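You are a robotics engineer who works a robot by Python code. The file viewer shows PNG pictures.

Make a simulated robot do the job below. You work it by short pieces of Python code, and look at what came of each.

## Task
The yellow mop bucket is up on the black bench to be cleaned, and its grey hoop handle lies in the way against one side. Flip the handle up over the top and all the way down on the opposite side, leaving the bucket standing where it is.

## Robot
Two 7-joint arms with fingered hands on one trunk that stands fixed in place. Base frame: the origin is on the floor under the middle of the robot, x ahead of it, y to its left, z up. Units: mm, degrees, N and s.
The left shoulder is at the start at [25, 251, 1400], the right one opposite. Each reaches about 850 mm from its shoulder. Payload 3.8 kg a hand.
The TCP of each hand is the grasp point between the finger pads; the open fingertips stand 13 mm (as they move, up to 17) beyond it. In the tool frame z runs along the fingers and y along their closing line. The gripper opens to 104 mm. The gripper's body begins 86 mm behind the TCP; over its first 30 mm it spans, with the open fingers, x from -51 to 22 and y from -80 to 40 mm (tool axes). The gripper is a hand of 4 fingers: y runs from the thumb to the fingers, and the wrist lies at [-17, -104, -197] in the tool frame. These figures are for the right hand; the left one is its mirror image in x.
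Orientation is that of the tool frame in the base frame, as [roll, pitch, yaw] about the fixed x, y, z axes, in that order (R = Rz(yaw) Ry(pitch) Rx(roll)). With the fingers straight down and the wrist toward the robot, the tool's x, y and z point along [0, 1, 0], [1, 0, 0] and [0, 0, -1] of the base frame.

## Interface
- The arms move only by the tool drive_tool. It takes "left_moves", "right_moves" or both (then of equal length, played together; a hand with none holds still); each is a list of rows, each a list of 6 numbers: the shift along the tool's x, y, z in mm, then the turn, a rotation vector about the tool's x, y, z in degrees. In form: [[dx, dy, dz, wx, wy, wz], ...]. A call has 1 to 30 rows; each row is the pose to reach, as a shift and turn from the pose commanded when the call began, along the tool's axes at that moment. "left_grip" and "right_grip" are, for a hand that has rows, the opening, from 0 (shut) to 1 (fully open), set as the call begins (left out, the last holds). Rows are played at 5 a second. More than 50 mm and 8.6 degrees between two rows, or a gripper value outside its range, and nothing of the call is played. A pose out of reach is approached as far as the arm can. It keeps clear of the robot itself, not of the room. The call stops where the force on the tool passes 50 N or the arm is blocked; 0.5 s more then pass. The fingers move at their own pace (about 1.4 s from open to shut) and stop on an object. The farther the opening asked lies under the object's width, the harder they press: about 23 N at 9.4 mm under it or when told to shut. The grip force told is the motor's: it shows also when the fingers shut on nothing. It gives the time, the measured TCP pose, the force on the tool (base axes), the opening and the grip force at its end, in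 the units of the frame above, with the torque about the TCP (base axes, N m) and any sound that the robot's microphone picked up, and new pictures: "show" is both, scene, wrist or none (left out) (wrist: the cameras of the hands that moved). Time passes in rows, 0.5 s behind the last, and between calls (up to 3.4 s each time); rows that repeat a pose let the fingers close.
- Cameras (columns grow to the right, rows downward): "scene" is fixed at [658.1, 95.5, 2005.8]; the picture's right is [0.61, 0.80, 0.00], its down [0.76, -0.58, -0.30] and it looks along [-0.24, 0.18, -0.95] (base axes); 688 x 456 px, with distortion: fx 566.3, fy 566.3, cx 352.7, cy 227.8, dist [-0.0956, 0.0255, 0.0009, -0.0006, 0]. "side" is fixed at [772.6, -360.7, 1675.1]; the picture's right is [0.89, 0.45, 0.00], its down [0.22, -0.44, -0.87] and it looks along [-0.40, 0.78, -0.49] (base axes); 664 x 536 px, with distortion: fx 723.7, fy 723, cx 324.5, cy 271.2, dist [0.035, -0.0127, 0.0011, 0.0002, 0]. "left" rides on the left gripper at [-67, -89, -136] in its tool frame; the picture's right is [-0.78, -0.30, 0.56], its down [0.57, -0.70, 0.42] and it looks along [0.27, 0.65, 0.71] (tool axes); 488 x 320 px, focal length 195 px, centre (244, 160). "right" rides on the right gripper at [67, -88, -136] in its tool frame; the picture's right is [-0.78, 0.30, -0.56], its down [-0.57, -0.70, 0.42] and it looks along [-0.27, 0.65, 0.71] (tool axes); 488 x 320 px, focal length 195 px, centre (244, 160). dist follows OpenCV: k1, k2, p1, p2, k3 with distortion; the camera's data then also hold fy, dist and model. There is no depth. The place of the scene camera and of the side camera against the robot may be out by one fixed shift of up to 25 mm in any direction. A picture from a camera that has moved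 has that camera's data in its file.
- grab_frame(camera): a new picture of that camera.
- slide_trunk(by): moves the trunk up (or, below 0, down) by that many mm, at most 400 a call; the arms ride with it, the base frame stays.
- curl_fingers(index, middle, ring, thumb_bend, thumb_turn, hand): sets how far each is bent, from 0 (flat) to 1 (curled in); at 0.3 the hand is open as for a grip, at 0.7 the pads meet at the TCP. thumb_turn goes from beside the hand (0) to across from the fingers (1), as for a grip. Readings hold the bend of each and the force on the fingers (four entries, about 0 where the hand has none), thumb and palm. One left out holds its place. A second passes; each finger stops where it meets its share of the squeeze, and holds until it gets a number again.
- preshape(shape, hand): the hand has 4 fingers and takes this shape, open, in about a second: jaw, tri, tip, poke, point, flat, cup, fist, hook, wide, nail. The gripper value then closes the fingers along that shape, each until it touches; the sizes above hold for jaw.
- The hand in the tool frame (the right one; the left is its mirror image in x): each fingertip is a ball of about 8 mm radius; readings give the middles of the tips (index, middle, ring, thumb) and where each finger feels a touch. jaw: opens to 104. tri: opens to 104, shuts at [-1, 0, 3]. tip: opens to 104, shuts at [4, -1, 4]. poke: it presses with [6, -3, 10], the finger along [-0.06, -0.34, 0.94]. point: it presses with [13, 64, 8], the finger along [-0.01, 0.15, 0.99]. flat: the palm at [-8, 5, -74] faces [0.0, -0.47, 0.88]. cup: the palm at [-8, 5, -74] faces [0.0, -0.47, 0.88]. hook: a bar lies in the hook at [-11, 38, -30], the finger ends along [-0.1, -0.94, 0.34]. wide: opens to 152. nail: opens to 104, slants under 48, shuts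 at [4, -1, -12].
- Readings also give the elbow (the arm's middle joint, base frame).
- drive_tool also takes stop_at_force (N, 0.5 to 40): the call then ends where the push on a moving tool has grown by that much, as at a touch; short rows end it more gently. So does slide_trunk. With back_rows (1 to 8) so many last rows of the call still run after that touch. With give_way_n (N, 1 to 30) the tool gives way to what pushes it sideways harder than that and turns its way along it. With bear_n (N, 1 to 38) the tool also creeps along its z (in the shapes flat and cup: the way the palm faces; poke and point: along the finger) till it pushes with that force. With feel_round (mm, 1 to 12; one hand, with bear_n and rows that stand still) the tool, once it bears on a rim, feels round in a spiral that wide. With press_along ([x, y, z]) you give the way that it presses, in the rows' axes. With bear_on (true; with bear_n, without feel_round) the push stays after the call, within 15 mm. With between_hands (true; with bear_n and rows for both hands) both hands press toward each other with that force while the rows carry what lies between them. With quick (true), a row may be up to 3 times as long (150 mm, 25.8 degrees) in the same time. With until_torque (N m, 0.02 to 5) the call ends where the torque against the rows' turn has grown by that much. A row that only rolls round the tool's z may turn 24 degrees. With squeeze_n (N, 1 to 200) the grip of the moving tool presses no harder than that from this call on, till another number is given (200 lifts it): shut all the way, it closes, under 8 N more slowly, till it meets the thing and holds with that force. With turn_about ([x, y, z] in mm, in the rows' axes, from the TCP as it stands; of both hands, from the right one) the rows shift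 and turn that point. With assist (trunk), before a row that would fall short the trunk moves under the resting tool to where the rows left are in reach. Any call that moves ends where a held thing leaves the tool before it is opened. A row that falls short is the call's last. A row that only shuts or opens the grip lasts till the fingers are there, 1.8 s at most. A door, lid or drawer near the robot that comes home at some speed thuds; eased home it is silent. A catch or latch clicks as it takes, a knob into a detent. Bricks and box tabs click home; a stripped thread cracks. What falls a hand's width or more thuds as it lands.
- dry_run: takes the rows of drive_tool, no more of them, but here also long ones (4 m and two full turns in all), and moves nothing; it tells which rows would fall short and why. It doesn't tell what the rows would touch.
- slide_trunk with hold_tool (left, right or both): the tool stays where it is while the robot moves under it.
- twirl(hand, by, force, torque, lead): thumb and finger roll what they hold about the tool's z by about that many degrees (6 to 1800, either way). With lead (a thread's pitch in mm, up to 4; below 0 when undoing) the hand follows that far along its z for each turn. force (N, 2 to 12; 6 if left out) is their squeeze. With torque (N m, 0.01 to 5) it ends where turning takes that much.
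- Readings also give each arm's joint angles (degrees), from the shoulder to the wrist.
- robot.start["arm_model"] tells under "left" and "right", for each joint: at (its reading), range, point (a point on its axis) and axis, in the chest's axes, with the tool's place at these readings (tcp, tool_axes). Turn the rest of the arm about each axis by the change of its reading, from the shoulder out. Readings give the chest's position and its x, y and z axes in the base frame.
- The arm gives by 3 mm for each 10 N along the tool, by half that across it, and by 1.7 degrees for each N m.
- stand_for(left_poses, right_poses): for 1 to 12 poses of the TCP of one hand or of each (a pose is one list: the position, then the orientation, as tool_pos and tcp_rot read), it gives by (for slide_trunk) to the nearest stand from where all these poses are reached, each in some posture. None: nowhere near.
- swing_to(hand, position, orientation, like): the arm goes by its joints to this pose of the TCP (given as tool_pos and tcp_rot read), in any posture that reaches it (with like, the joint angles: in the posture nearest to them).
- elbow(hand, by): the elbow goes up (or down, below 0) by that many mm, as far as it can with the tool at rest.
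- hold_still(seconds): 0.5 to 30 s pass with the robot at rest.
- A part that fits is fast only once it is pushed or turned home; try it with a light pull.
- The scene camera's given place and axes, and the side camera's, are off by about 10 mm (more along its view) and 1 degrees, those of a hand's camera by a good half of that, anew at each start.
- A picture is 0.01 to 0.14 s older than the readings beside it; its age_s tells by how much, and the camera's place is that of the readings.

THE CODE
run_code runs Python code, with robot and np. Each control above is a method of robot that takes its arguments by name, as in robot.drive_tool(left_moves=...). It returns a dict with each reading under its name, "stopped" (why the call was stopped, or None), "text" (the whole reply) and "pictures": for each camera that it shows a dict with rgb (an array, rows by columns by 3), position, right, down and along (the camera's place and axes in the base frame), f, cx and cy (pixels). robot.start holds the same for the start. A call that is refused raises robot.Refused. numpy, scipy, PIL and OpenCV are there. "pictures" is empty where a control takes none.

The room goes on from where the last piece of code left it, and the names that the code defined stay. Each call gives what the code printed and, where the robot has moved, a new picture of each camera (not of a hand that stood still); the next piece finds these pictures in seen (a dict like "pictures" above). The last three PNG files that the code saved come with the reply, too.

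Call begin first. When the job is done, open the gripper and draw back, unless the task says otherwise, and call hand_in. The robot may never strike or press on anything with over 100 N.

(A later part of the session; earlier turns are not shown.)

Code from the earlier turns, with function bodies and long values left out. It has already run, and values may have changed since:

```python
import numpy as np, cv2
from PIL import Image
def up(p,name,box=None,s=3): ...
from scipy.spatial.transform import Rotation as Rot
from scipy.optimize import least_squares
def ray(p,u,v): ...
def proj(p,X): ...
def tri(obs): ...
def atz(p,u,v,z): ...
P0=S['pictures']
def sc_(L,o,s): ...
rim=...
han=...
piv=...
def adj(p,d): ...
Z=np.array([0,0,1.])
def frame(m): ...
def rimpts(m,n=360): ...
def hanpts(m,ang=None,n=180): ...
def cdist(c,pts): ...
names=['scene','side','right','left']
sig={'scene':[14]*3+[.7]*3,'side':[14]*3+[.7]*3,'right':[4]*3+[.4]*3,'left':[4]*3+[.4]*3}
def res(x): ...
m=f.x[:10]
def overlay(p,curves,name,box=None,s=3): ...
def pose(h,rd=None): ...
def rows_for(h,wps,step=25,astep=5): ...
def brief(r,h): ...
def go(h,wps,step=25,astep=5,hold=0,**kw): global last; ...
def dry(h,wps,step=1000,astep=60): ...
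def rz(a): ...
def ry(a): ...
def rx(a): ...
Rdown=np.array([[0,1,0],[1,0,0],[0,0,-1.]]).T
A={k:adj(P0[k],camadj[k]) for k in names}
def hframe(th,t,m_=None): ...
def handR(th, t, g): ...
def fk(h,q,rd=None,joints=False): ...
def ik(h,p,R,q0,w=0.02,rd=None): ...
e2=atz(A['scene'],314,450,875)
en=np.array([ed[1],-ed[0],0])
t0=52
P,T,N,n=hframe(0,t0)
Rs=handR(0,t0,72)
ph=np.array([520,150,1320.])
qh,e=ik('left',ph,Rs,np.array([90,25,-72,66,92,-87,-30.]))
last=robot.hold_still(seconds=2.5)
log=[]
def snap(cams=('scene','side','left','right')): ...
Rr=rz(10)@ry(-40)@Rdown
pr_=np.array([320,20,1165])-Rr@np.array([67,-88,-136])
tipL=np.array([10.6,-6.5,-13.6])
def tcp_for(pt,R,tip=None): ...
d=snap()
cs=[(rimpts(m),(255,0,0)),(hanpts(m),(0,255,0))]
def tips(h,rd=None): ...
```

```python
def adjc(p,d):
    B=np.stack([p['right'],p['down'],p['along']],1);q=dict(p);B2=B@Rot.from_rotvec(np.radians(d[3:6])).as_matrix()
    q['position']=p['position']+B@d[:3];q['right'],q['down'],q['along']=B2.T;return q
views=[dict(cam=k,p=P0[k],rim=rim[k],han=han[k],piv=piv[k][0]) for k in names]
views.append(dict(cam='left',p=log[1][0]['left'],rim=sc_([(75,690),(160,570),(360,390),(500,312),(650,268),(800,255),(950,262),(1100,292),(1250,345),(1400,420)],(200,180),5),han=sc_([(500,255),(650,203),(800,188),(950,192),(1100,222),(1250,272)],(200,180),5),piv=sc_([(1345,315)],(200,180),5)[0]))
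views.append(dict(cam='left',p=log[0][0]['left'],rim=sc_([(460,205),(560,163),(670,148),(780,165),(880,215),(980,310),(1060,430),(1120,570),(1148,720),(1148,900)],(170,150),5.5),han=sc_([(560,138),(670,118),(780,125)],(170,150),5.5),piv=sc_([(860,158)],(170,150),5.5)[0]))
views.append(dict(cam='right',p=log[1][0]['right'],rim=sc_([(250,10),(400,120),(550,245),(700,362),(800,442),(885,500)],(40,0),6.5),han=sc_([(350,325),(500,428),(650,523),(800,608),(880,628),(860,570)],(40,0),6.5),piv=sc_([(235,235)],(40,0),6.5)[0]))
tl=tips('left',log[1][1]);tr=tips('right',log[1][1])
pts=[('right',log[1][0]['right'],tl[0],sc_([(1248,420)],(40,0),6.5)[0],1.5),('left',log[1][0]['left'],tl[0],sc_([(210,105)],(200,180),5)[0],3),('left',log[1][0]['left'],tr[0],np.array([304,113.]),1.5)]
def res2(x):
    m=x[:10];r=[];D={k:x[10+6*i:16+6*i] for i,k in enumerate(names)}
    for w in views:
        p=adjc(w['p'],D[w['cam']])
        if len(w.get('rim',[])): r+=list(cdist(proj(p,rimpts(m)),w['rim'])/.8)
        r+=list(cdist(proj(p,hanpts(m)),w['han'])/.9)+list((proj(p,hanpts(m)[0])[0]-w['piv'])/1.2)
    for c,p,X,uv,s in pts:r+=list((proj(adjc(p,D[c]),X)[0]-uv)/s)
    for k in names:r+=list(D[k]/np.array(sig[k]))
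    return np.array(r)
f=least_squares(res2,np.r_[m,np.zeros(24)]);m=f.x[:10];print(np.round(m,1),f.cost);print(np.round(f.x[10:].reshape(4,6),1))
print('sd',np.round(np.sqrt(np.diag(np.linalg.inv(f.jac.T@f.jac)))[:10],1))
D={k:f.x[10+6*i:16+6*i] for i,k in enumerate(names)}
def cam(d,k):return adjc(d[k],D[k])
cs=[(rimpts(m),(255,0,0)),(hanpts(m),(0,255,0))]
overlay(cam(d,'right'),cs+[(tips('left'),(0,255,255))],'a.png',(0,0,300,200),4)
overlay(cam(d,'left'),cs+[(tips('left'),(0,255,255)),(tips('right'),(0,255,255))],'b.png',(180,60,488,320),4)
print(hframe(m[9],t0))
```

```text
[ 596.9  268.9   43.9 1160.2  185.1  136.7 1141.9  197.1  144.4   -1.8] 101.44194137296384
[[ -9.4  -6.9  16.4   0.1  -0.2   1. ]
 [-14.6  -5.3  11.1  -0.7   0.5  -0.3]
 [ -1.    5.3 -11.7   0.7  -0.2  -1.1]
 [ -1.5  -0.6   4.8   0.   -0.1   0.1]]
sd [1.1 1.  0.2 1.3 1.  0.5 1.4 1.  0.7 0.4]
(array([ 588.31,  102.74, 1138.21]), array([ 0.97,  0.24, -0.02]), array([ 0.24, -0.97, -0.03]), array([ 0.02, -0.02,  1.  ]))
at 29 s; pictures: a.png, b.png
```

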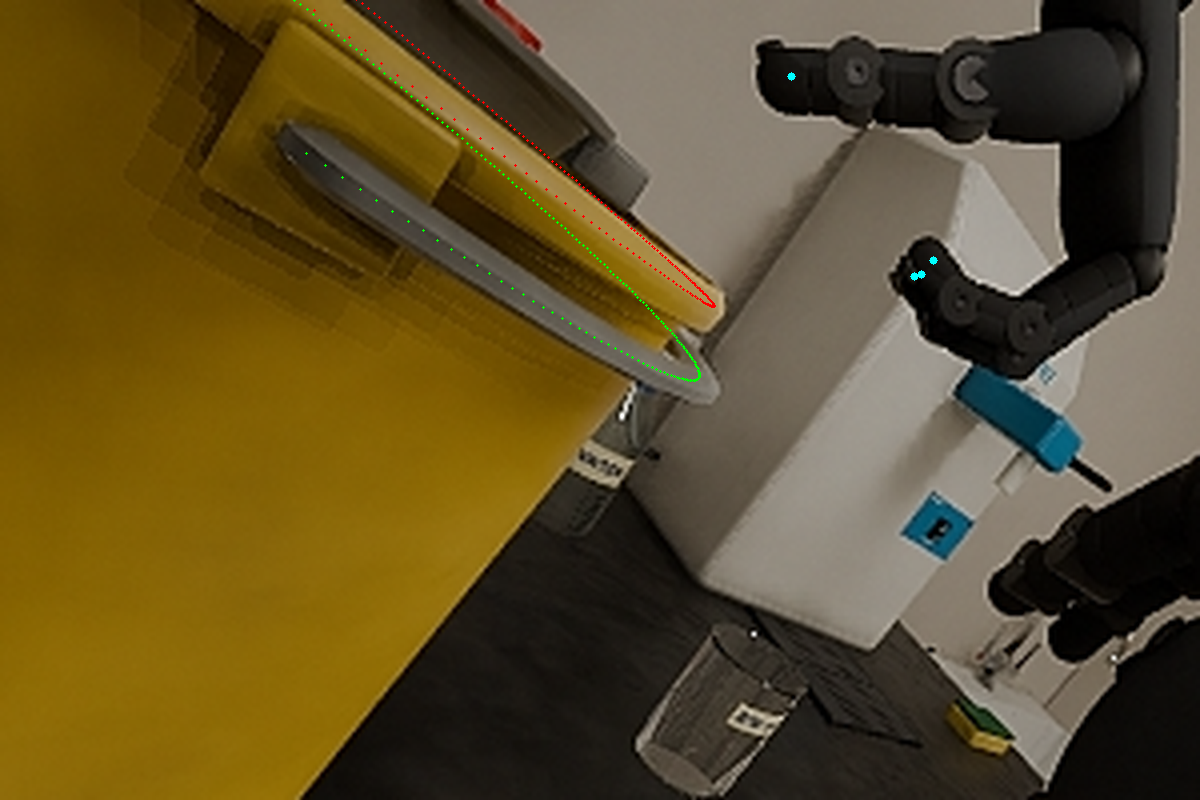

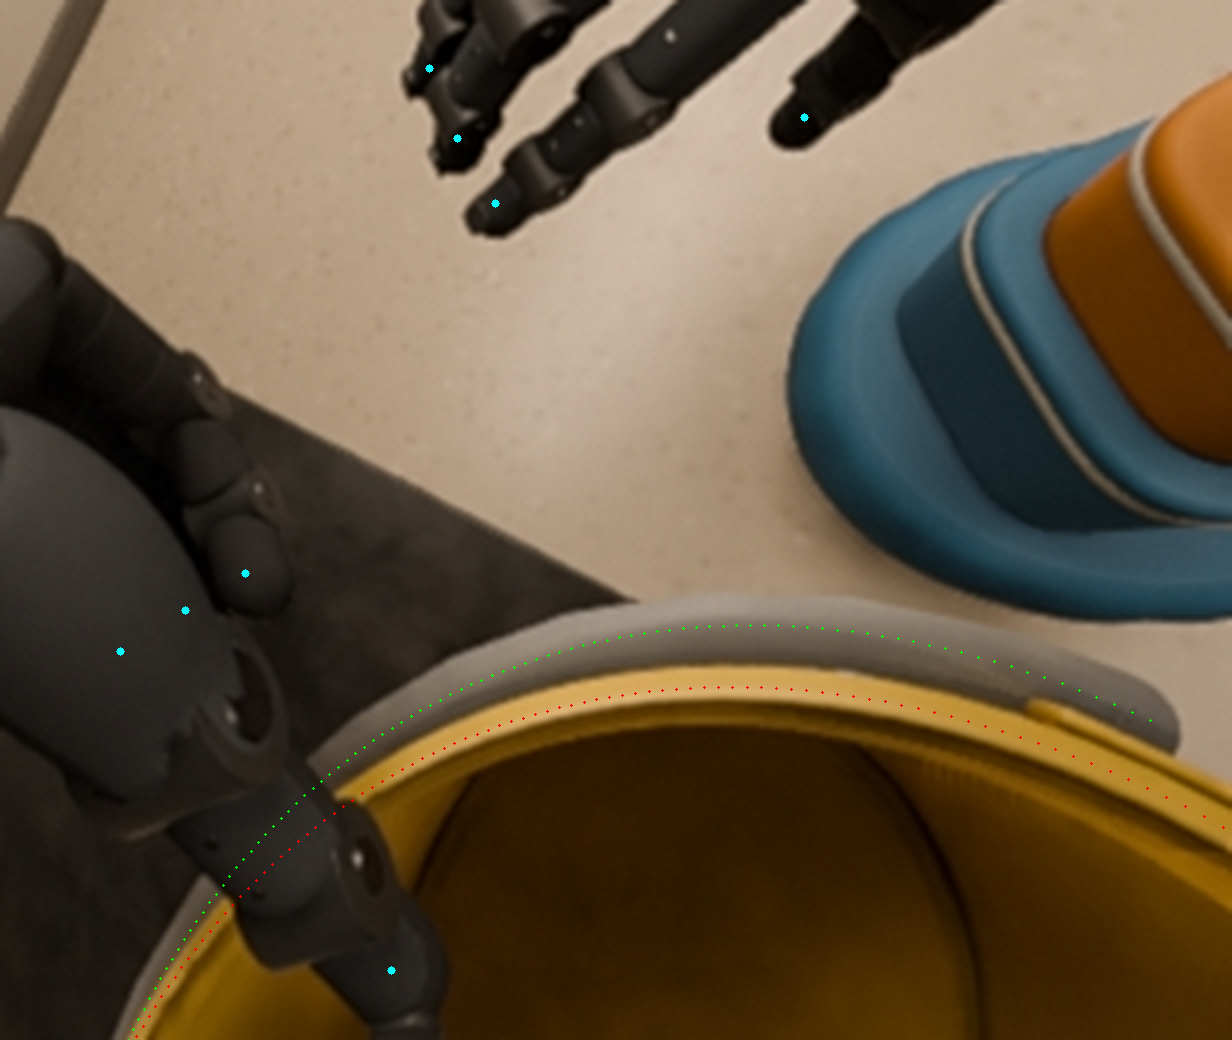

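```python
ims=[]
for tt in (0.75,0.5,0.25,0.0):
    robot.curl_fingers(thumb_bend=0.0,thumb_turn=tt,hand='left')
    last=robot.hold_still(seconds=1.5);print(tt,last['left_fingertips'][3],last['left_bend'],np.round(tips('left')[3]-tips('left')[1]))
    p=robot.grab_frame(camera='right')['pictures']['right']
    ims.append(cv2.resize(p['rgb'][0:130,140:340],None,fx=3.2,fy=3.2,interpolation=cv2.INTER_CUBIC))
Image.fromarray(np.vstack([np.hstack(ims[:2]),np.hstack(ims[2:])])).save('a.png')
```

```text
0.75 [-39.9, -75.8, -11.2] [0.81, 0.79, 0.78, 0.09, 0.71] [-66.  49.  18.]
0.5 [-71.9, -73.2, -31.0] [0.81, 0.79, 0.78, 0.0, 0.47] [-95.  33.  36.]
0.25 [-96.0, -57.7, -54.7] [0.81, 0.79, 0.78, 0.1, 0.24] [-112.    5.   54.]
0.0 [-107.3, -46.2, -88.6] [0.81, 0.79, 0.78, 0.03, 0.0] [-118.  -18.   83.]
at 40 s; pictures: scene, left, side, a.png
```

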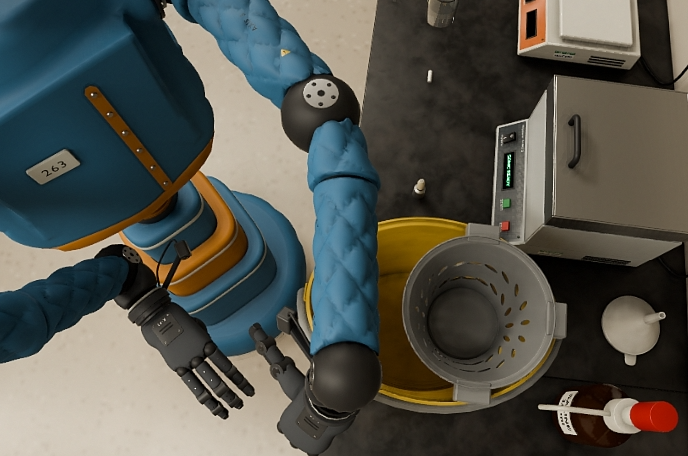

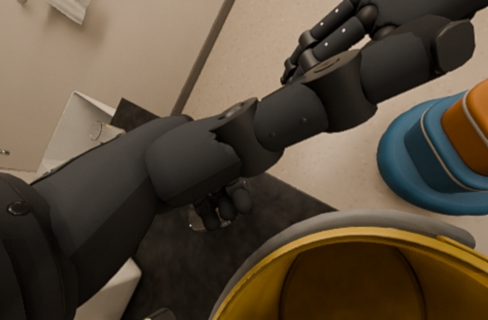

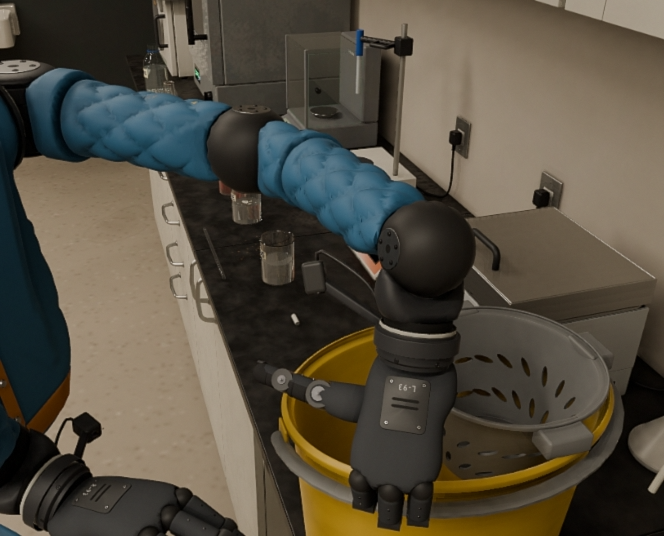

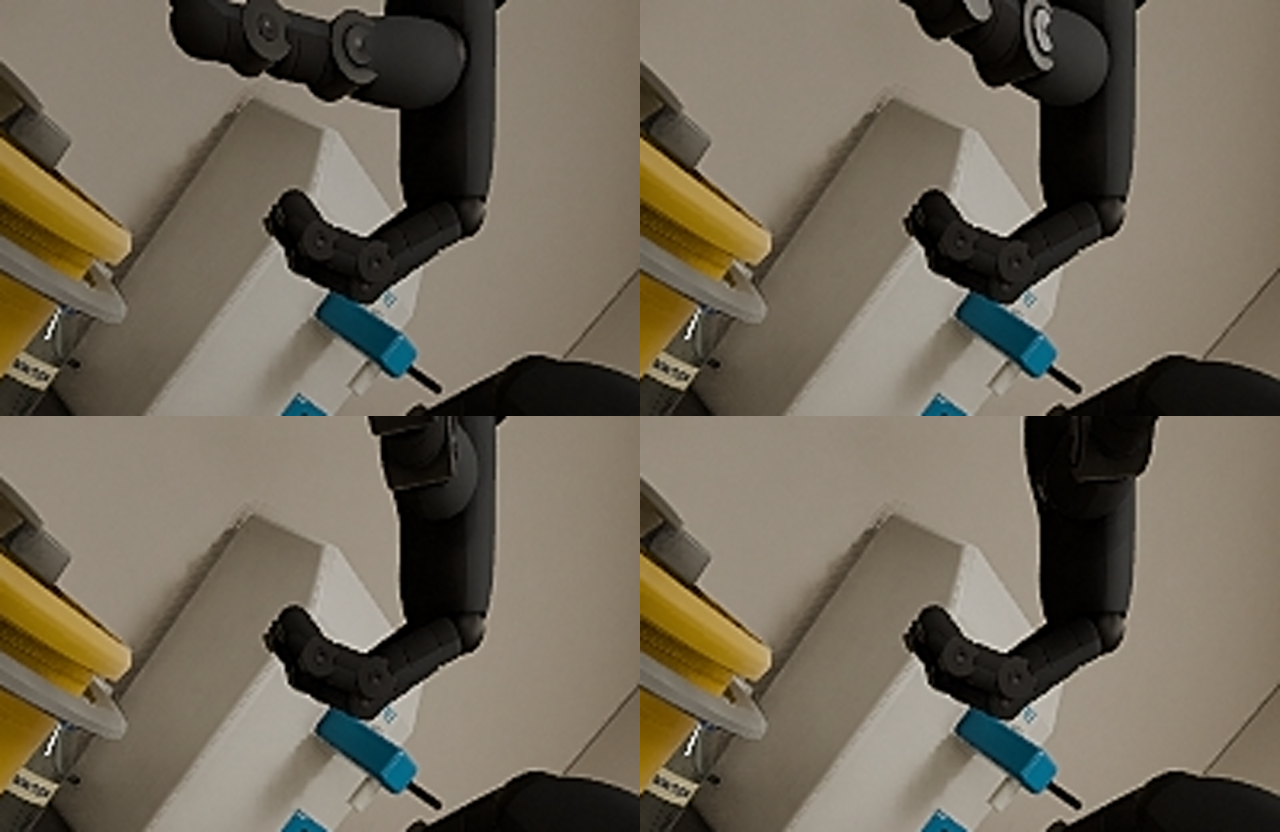

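```python
robot.curl_fingers(index=0.80,middle=0.795,ring=0.78,hand='left')
last=robot.hold_still(seconds=1.0);print(last['left_fingertips'])
tipL=np.array(last['left_fingertips'][1])
P,T,N,n=hframe(m[9],t0);Rs=handR(0,t0,72)
T=hframe(0,t0)[1];N=hframe(0,t0)[2]
def rel():
    for q in tips('left'):
        print('  tip T,N,Z',np.round([(q-P)@T,(q-P)@N,q[2]-P[2]],1))
def look(boxr=(90,20,290,150),boxl=(150,150,370,300)):
    global d
    d=snap(('left','right'))
    overlay(cam(d,'right'),[(tips('left'),(0,255,255))],'a.png',boxr,6)
    overlay(cam(d,'left'),[(tips('left'),(0,255,255))],'b.png',boxl,5)
go('left',[(tcp_for(P+N*30+Z*40,Rs),Rs),(tcp_for(P+N*30-Z*21,Rs),Rs)],step=8,hold=2,stop_at_force=4)
rel();look();print(last['left_joint angles'])
```

```text
[[-6.4, -11.4, -14.5], [11.0, -8.7, -13.9], [28.7, -8.5, -14.2], [-107.3, -46.2, -88.6]]
t 46.6 stopped None pos [585.1, 68.9, 1104.5] rot [-162.1, 0.1, 14.1] F [0.2, 0.4, 0.2] ff [0.0, 0.0, 0.1, 0.0, 0.0, 0.0]
  tip T,N,Z [-17.7  25.6 -16.4]
  tip T,N,Z [ -0.3  28.  -17.8]
  tip T,N,Z [ 17.4  28.3 -17.6]
  tip T,N,Z [-118.5   15.3   65. ]
[82.2, 10.6, -87.7, 51.2, 94.5, -70.0, -37.8]
at 47 s; pictures: scene, left, side, a.png, b.png
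```

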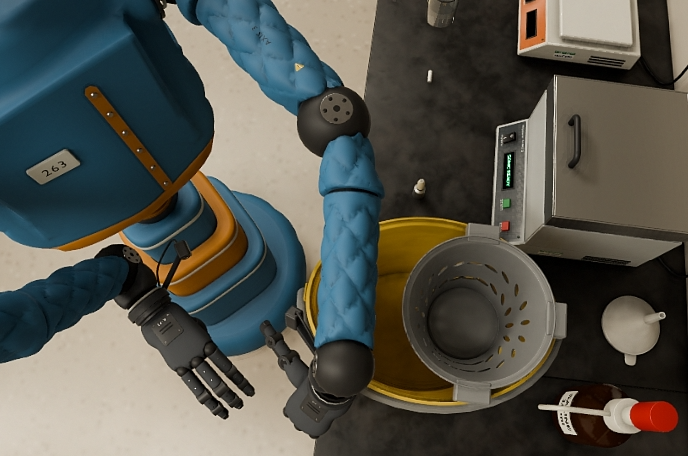

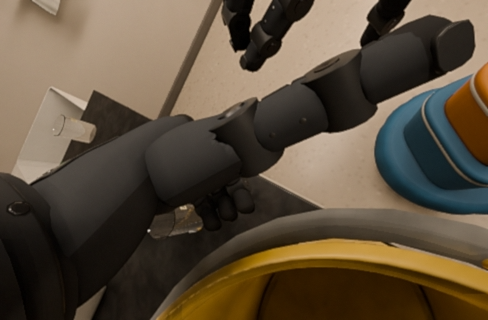

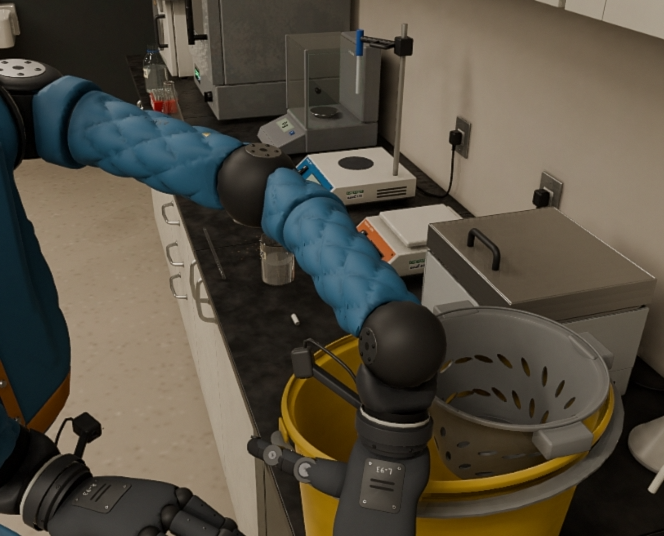

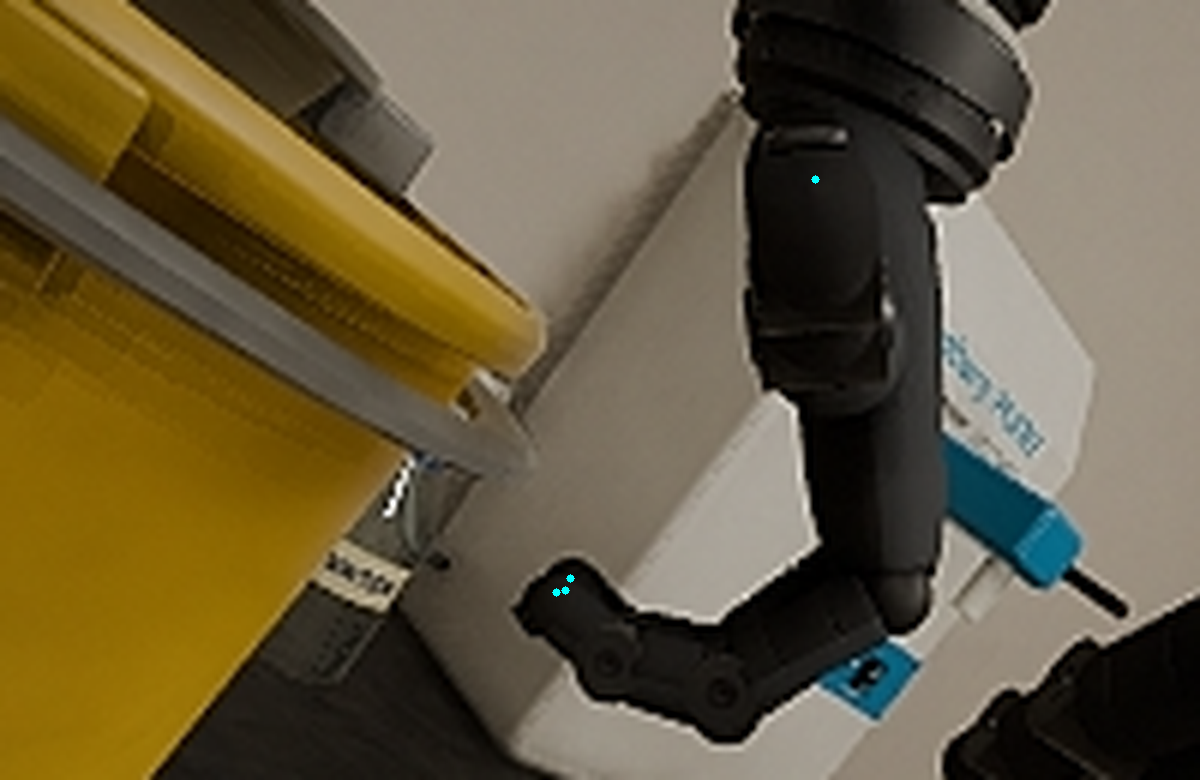

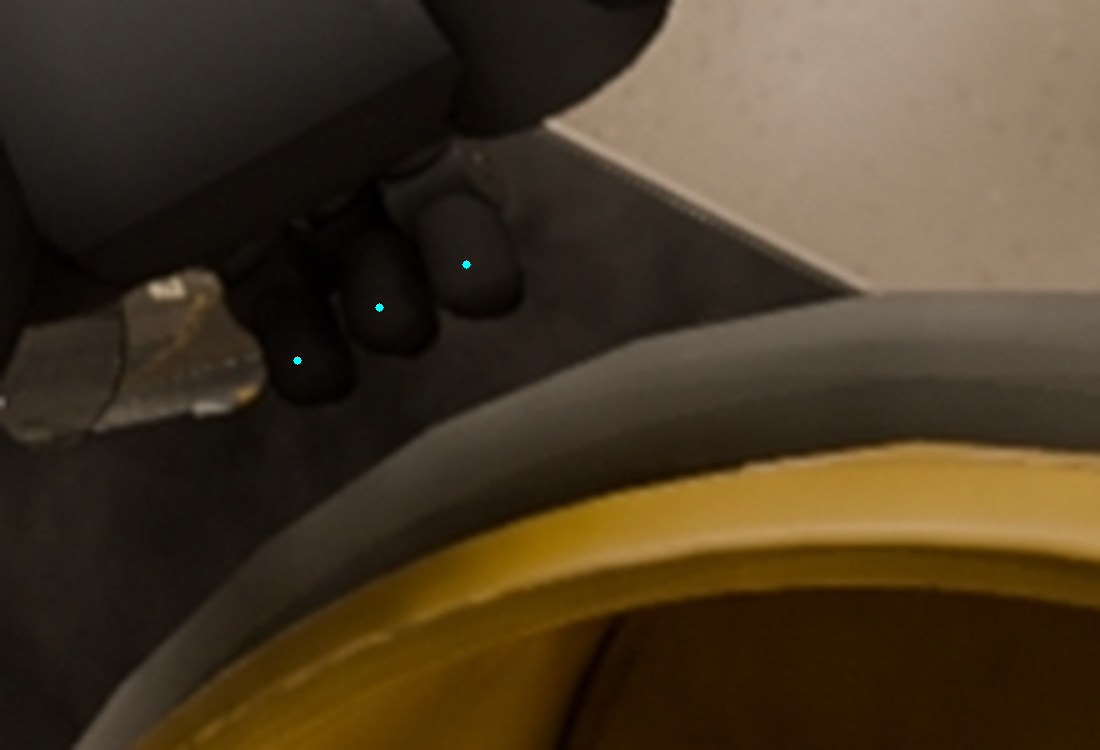

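```python
def rect(p,O,ex,ey,xr,yr,s,name,marks=()):
    xs=np.arange(xr[0]*s,xr[1]*s)/s;ys=np.arange(yr[1]*s,yr[0]*s,-1)/s
    X,Y=np.meshgrid(xs,ys);W=O+X[...,None]*ex+Y[...,None]*ey
    q=proj(p,W.reshape(-1,3)).reshape(*X.shape,2).astype(np.float32)
    im=cv2.remap(p['rgb'],q[...,0],q[...,1],cv2.INTER_CUBIC)
    im=(255*(im/255.)**0.65).astype(np.uint8)
    for x in range(xr[0],xr[1],10):
        for y in range(yr[0],yr[1],10):
            cv2.circle(im,(int((x-xr[0])*s),int((yr[1]-y)*s)),4 if x==0 and y==0 else 1,(255,0,0),-1)
    for x in range(xr[0],xr[1],20):cv2.putText(im,str(x),(int((x-xr[0])*s)-8,14),0,.45,(0,0,255),1)
    for y in range(yr[0],yr[1],20):cv2.putText(im,str(y),(2,int((yr[1]-y)*s)+4),0,.45,(0,0,255),1)
    for k in marks:cv2.circle(im,(int(((k-O)@ex-xr[0])*s),int((yr[1]-(k-O)@ey)*s)),3,(0,255,255),-1)
    Image.fromarray(im).save(name)
go('left',[(tcp_for(P+N*10-Z*19,Rs),Rs)],step=4,hold=2,stop_at_force=2.5)
rel();d=snap(('left','right'))
rect(cam(d,'right'),P,N,Z,(-60,80),(-50,80),7,'a.png',tips('left')[:3])
```

```text
t 48.1 stopped None pos [581.7, 85.5, 1102.0] rot [-162.1, 0.1, 14.1] F [0.0, 0.0, 0.7] ff [0.0, 0.0, 0.0, 0.0, 0.0, 0.1]
  tip T,N,Z [-17.    8.7 -18.9]
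  tip T,N,Z [  0.4  11.1 -20.3]
  tip T,N,Z [ 18.1  11.4 -20.1]
  tip T,N,Z [-117.7   -1.6   62.5]
at 48 s; pictures: scene, left, side, a.png
```

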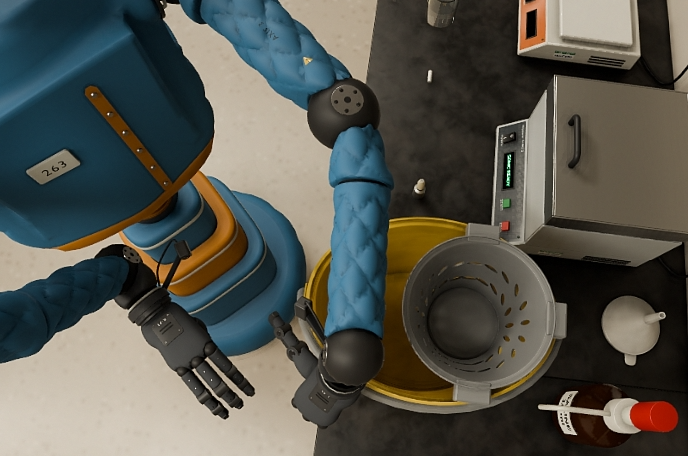

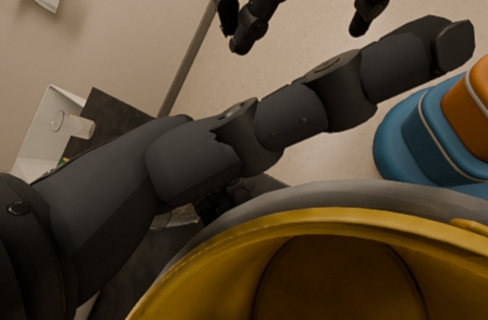

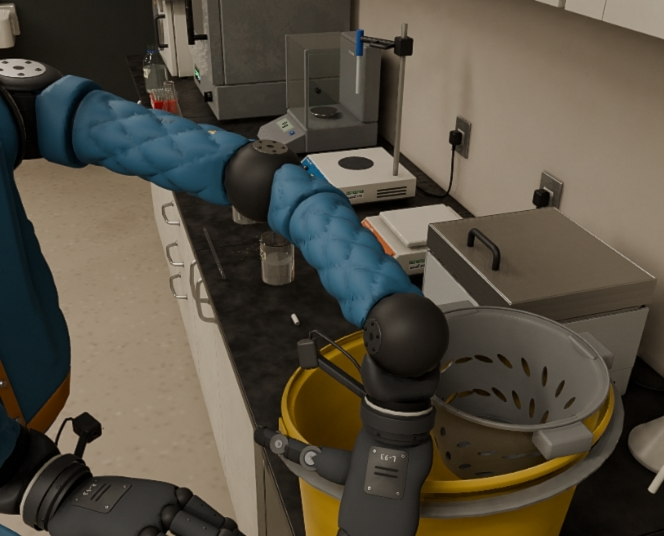

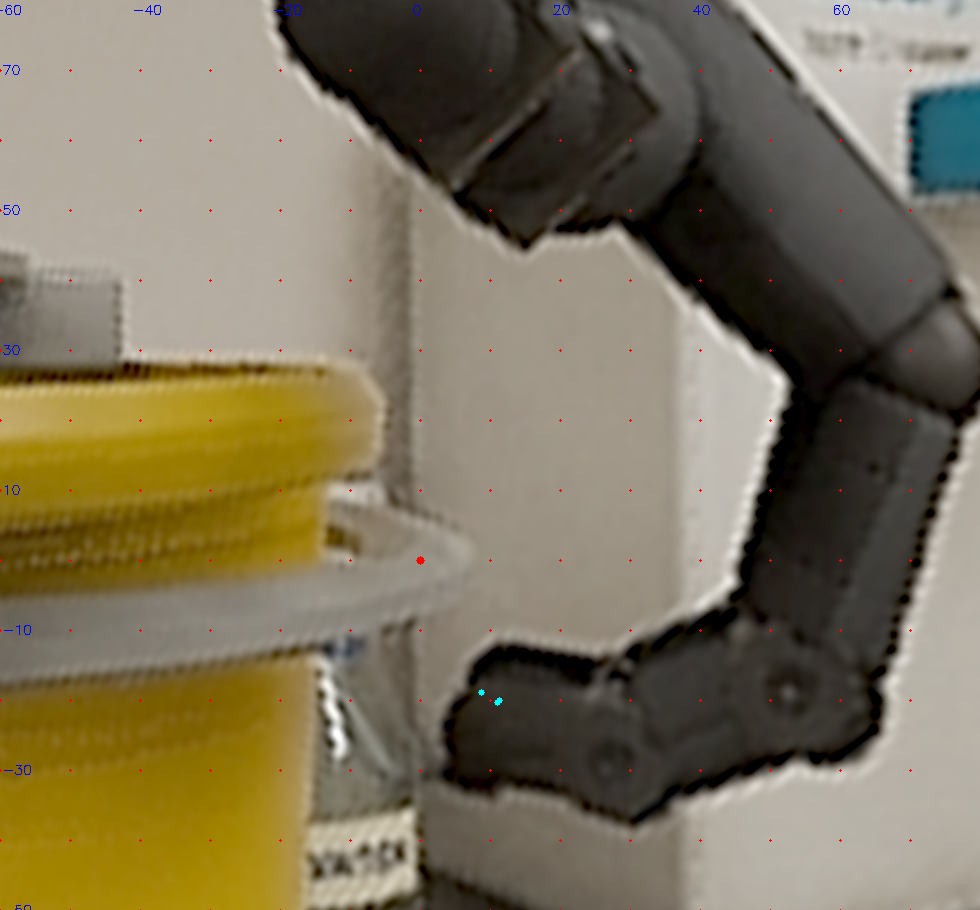

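```python
go('left',[(tcp_for(P+N*11-Z*30,Rs),Rs)],step=5,hold=1,stop_at_force=2.5)
robot.curl_fingers(index=0.845,middle=0.83,ring=0.82,hand='left')
last=robot.hold_still(seconds=1.5);print(last['left_fingertips'],last['left_bend'])
rel();d=snap(('right',))
rect(cam(d,'right'),P,N,Z,(-60,80),(-50,80),7,'a.png',tips('left')[:3])
```

```text
t 48.9 stopped None pos [581.1, 85.4, 1094.4] rot [-162.1, 0.1, 14.1] F [-0.9, 0.2, 0.8] ff [0.0, 0.0, 0.0, 0.0, 0.0, 0.0]
[[-5.5, -14.6, -22.5], [10.3, -10.5, -21.7], [28.9, -12.2, -24.1], [-107.3, -46.2, -88.6]] [0.84, 0.83, 0.82, 0.03, 0.0]
  tip T,N,Z [-16.7   8.2 -17.8]
  tip T,N,Z [ -0.9  11.8 -19.9]
  tip T,N,Z [ 17.7  11.  -17.1]
  tip T,N,Z [-118.4   -1.6   55. ]
at 52 s; pictures: scene, left, side, a.png
```

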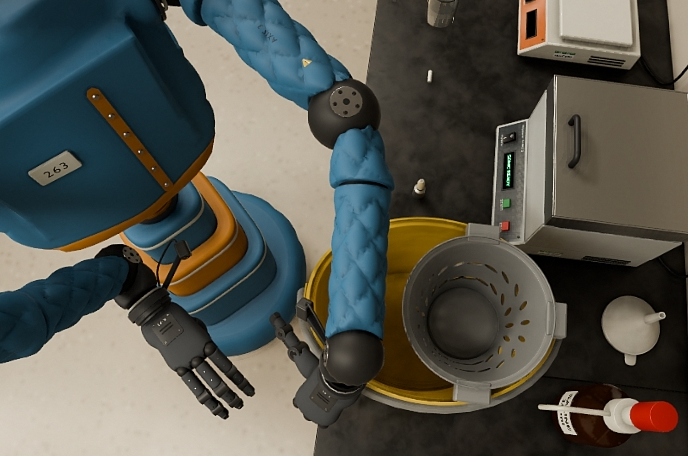

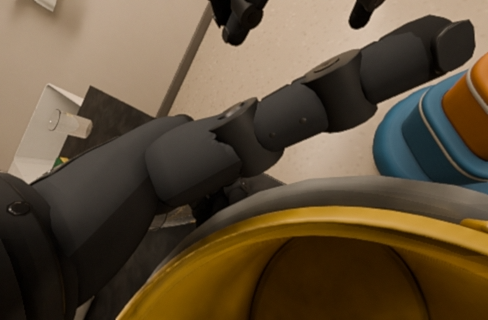

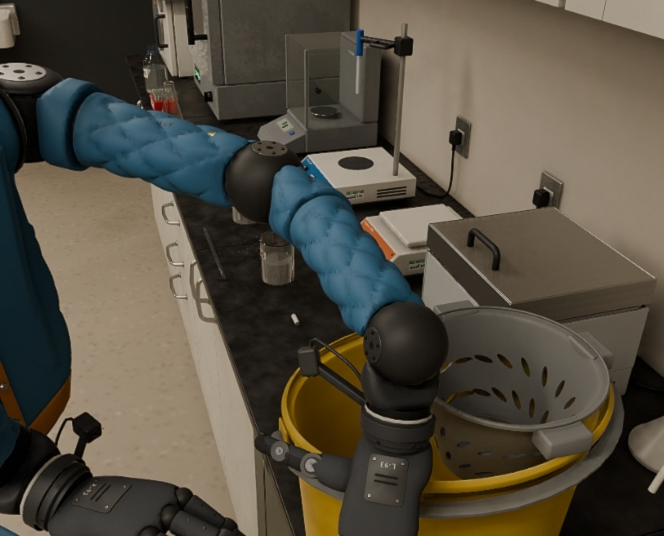

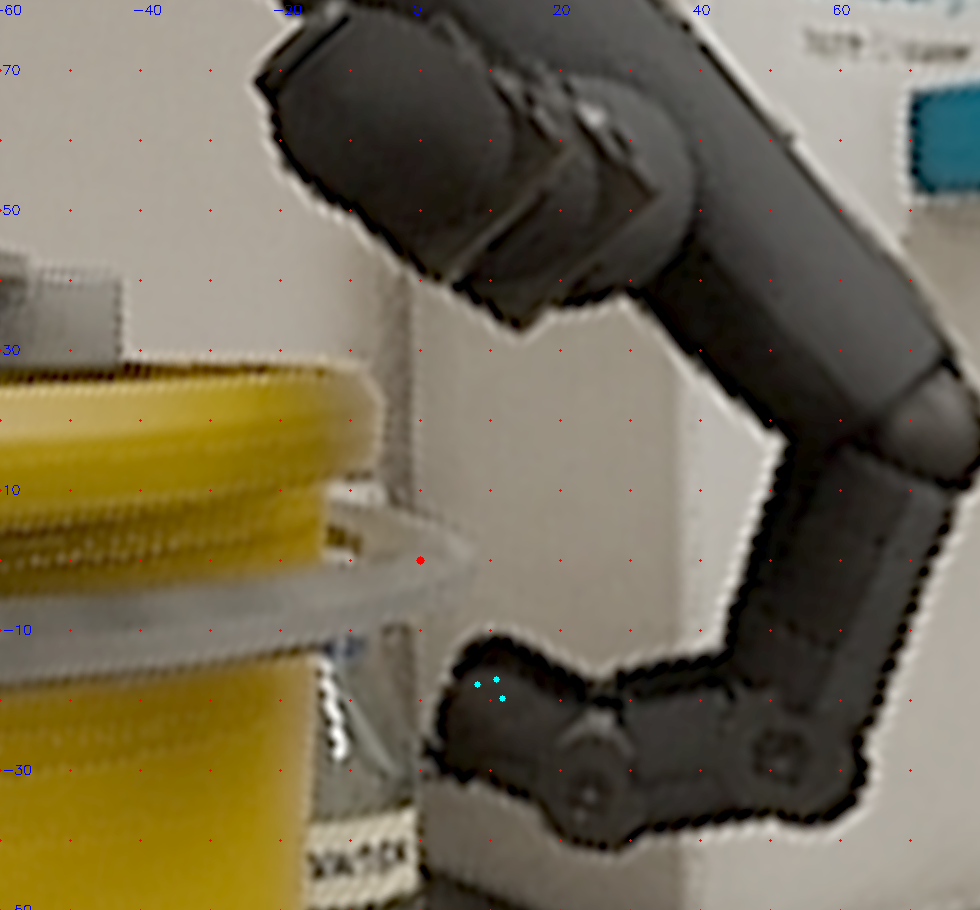

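```python
tipL=np.array(last['left_fingertips'][1])
go('left',[(tcp_for(P+N*5-Z*19,Rs),Rs),(tcp_for(P+N*5+Z*2,Rs),Rs)],step=3,hold=3,stop_at_force=4)
print(last['text'].split('right_tool_pos')[0])
rel();d=snap(('right',))
rect(cam(d,'right'),P,N,Z,(-60,80),(-50,80),7,'a.png',tips('left')[:3])
```

```text
t 54.7 stopped None pos [579.7, 91.5, 1114.8] rot [-162.1, 0.1, 14.1] F [0.0, 0.7, -0.9] ff [0.4, 0.0, 0.0, 0.0, 0.0, 0.0]
time: 54.7
left_tool_pos: [579.7, 91.5, 1114.8]
left_tcp_rot: [-162.1, 0.1, 14.1]
left_contact_force: [0.0, 0.7, -0.9]
left_mean force: [0.29, 0.06, -0.38]
left_wrist_torque: [-0.03, -0.03, -0.01]
left_width: 109.0
left_grip_force: 0.2
left_shape: fingers
left_bend: [0.84, 0.83, 0.82, 0.03, 0.0]
left_finger forces: [0.4, 0.0, 0.0, 0.0, 0.0, 0.0]
left_fingertips: [[-5.8, -13.7, -24.2], [10.3, -10.5, -21.7], [28.9, -12.2, -24.1], [-107.3, -46.2, -88.6]]
left_touch: [[-5.6, -17.1, -30.3], -, -, -]
left_joint angles: [84.5, 15.5, -89.5, 57.0, 96.7, -70.1, -36.7]
left_elbow: [342.6, 308.0, 1363.0]

  tip T,N,Z [-16.8   3.2   3.8]
  tip T,N,Z [-0.8  5.5  0.4]
  tip T,N,Z [17.9  4.6  3.2]
  tip T,N,Z [-118.2   -8.    75.3]
at 55 s; pictures: scene, left, side, a.png
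```

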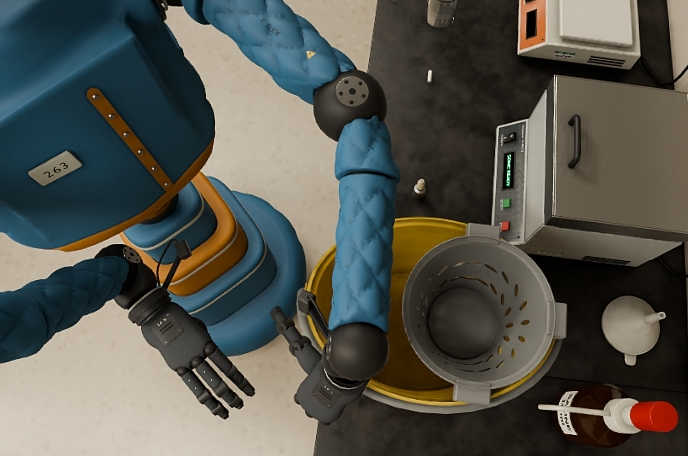

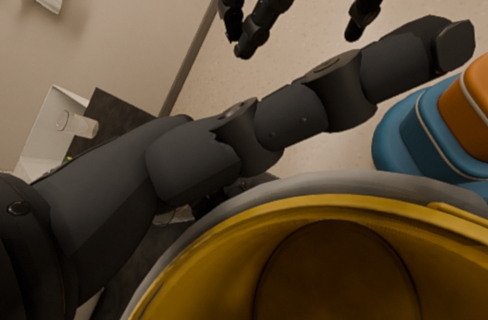

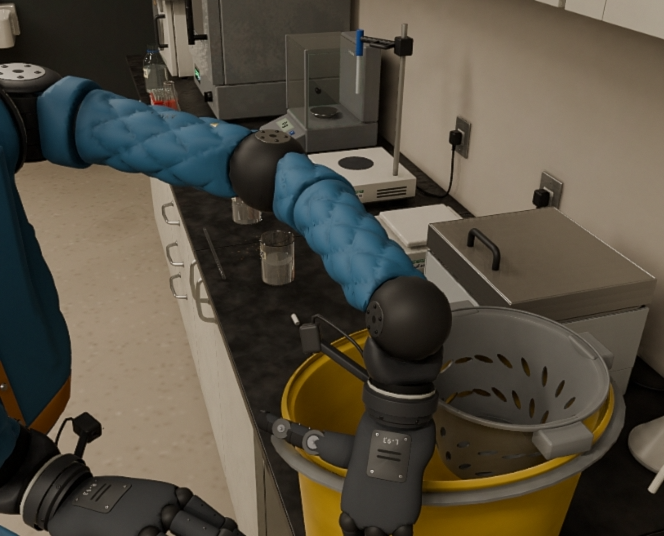

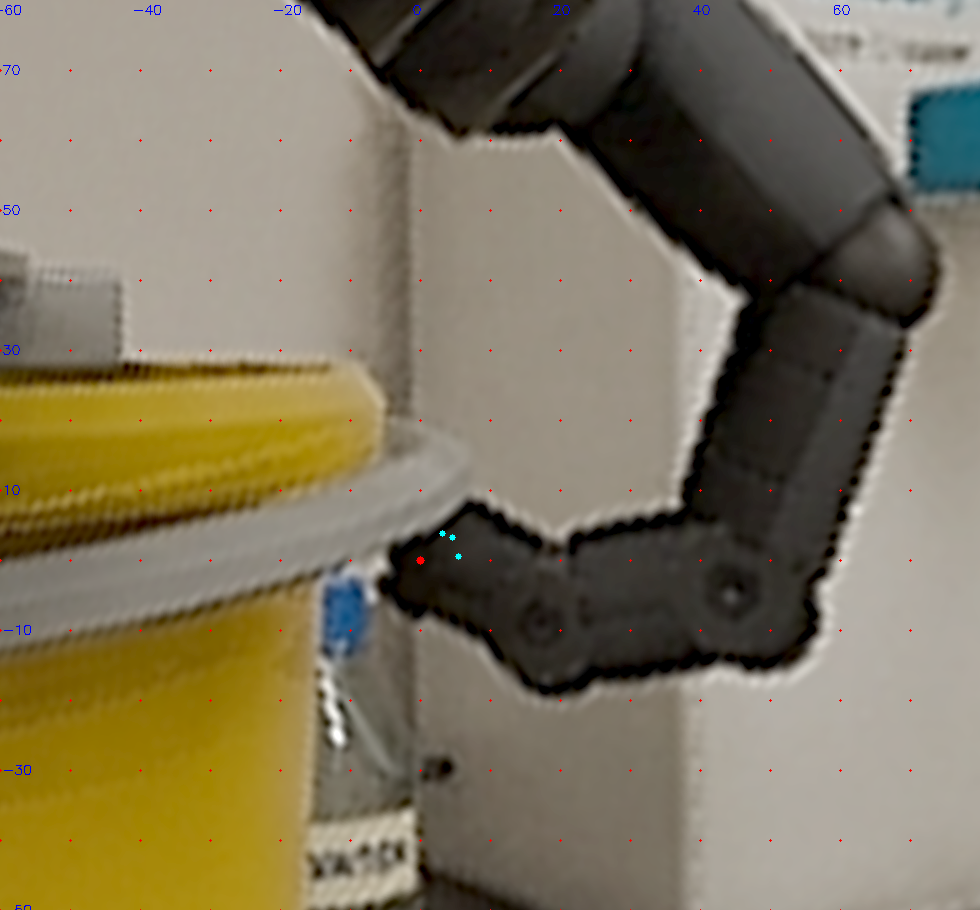

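```python
def touch():
    t=[l for l in last['text'].split('\n') if l.startswith('left_touch') or l.startswith('left_mean') or 'sound' in l];print(t)
go('left',[(tcp_for(P+N*6+Z*8,Rs),Rs),(tcp_for(P+N*6+Z*24,Rs),Rs)],step=3,hold=3,stop_at_force=3)
touch();rel();d=snap(('right',))
rect(cam(d,'right'),P,N,Z,(-60,80),(-30,100),7,'a.png',tips('left')[:3])
```

```text
t 57.6 stopped None pos [581.0, 93.4, 1138.0] rot [-161.7, -0.2, 13.9] F [0.0, -0.1, 0.9] ff [0.1, 0.3, 0.2, 0.0, 0.0, 0.0]
['left_mean force: [0.35, -0.18, -0.65]', 'left_touch: [-, [10.1, -17.5, -26.1], -, -]']
  tip T,N,Z [-15.2   3.3  19.8]
  tip T,N,Z [ 0.9  4.2 23.7]
  tip T,N,Z [19.5  3.4 26.6]
  tip T,N,Z [-117.    -9.2   98. ]
at 58 s; pictures: scene, left, side, a.png
```

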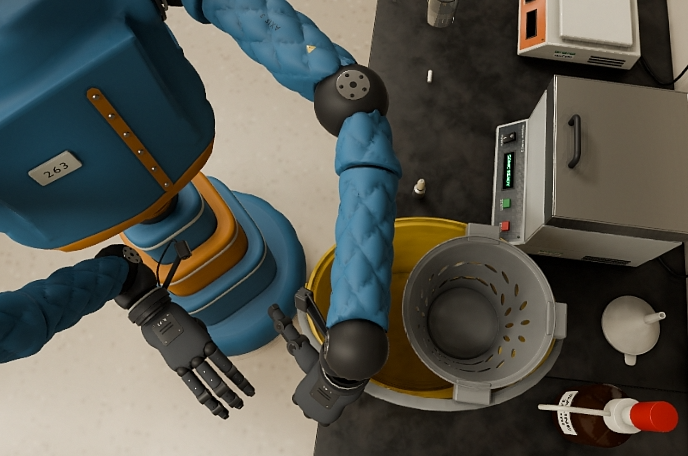

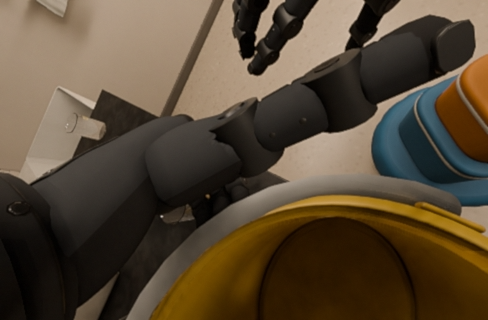

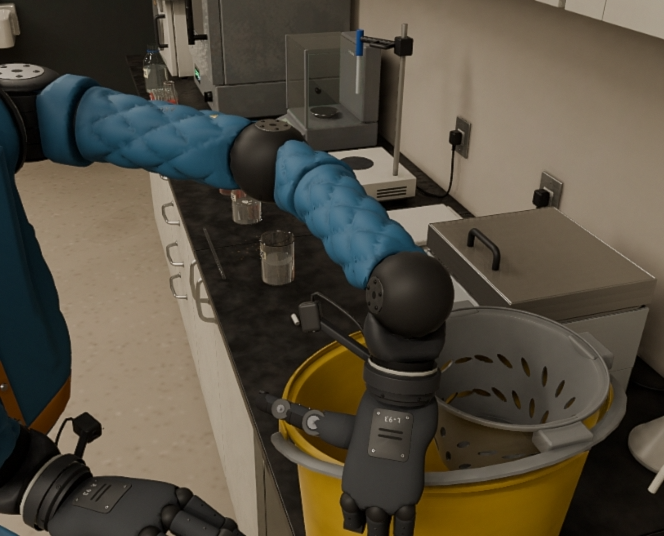

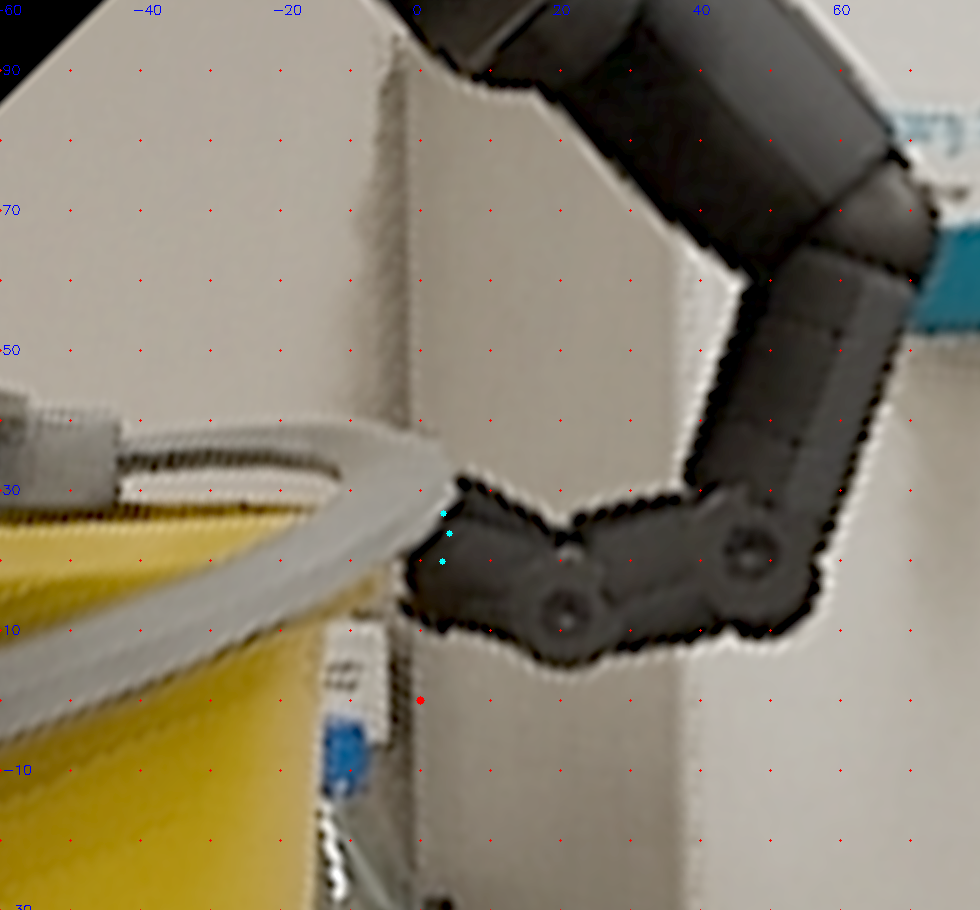

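```python
print(last['left_fingertips'],last['left_bend'])
go('left',[(tcp_for(P+N*3+Z*34,Rs),Rs),(tcp_for(P-N*3+Z*43,Rs),Rs),(tcp_for(P-N*15+Z*52,Rs),Rs)],step=3,hold=3,stop_at_force=3)
touch();rel();d=snap(('right',))
rect(cam(d,'right'),P,N,Z,(-80,60),(-10,120),7,'a.png',tips('left')[:3])
```

```text
[[-5.8, -10.1, -17.8], [10.3, -10.5, -21.7], [28.9, -12.2, -24.1], [-107.3, -46.2, -88.6]] [0.81, 0.83, 0.82, 0.03, 0.0]
t 61.3 stopped None pos [575.3, 109.7, 1166.8] rot [-162.0, 0.0, 14.4] F [0.8, 0.5, -0.2] ff [0.5, 0.0, 0.1, 0.0, 0.1, 0.1]
['left_mean force: [-0.33, 0.02, -0.77]', 'left_touch: [[-7.6, -17.2, -27.7], -, -, -]']
  tip T,N,Z [-16.8 -16.7  53.7]
  tip T,N,Z [ -0.4 -13.4  54.3]
  tip T,N,Z [ 18.  -14.2  55.3]
  tip T,N,Z [-118.3  -25.9  127.1]
at 62 s; pictures: scene, left, side, a.png
```

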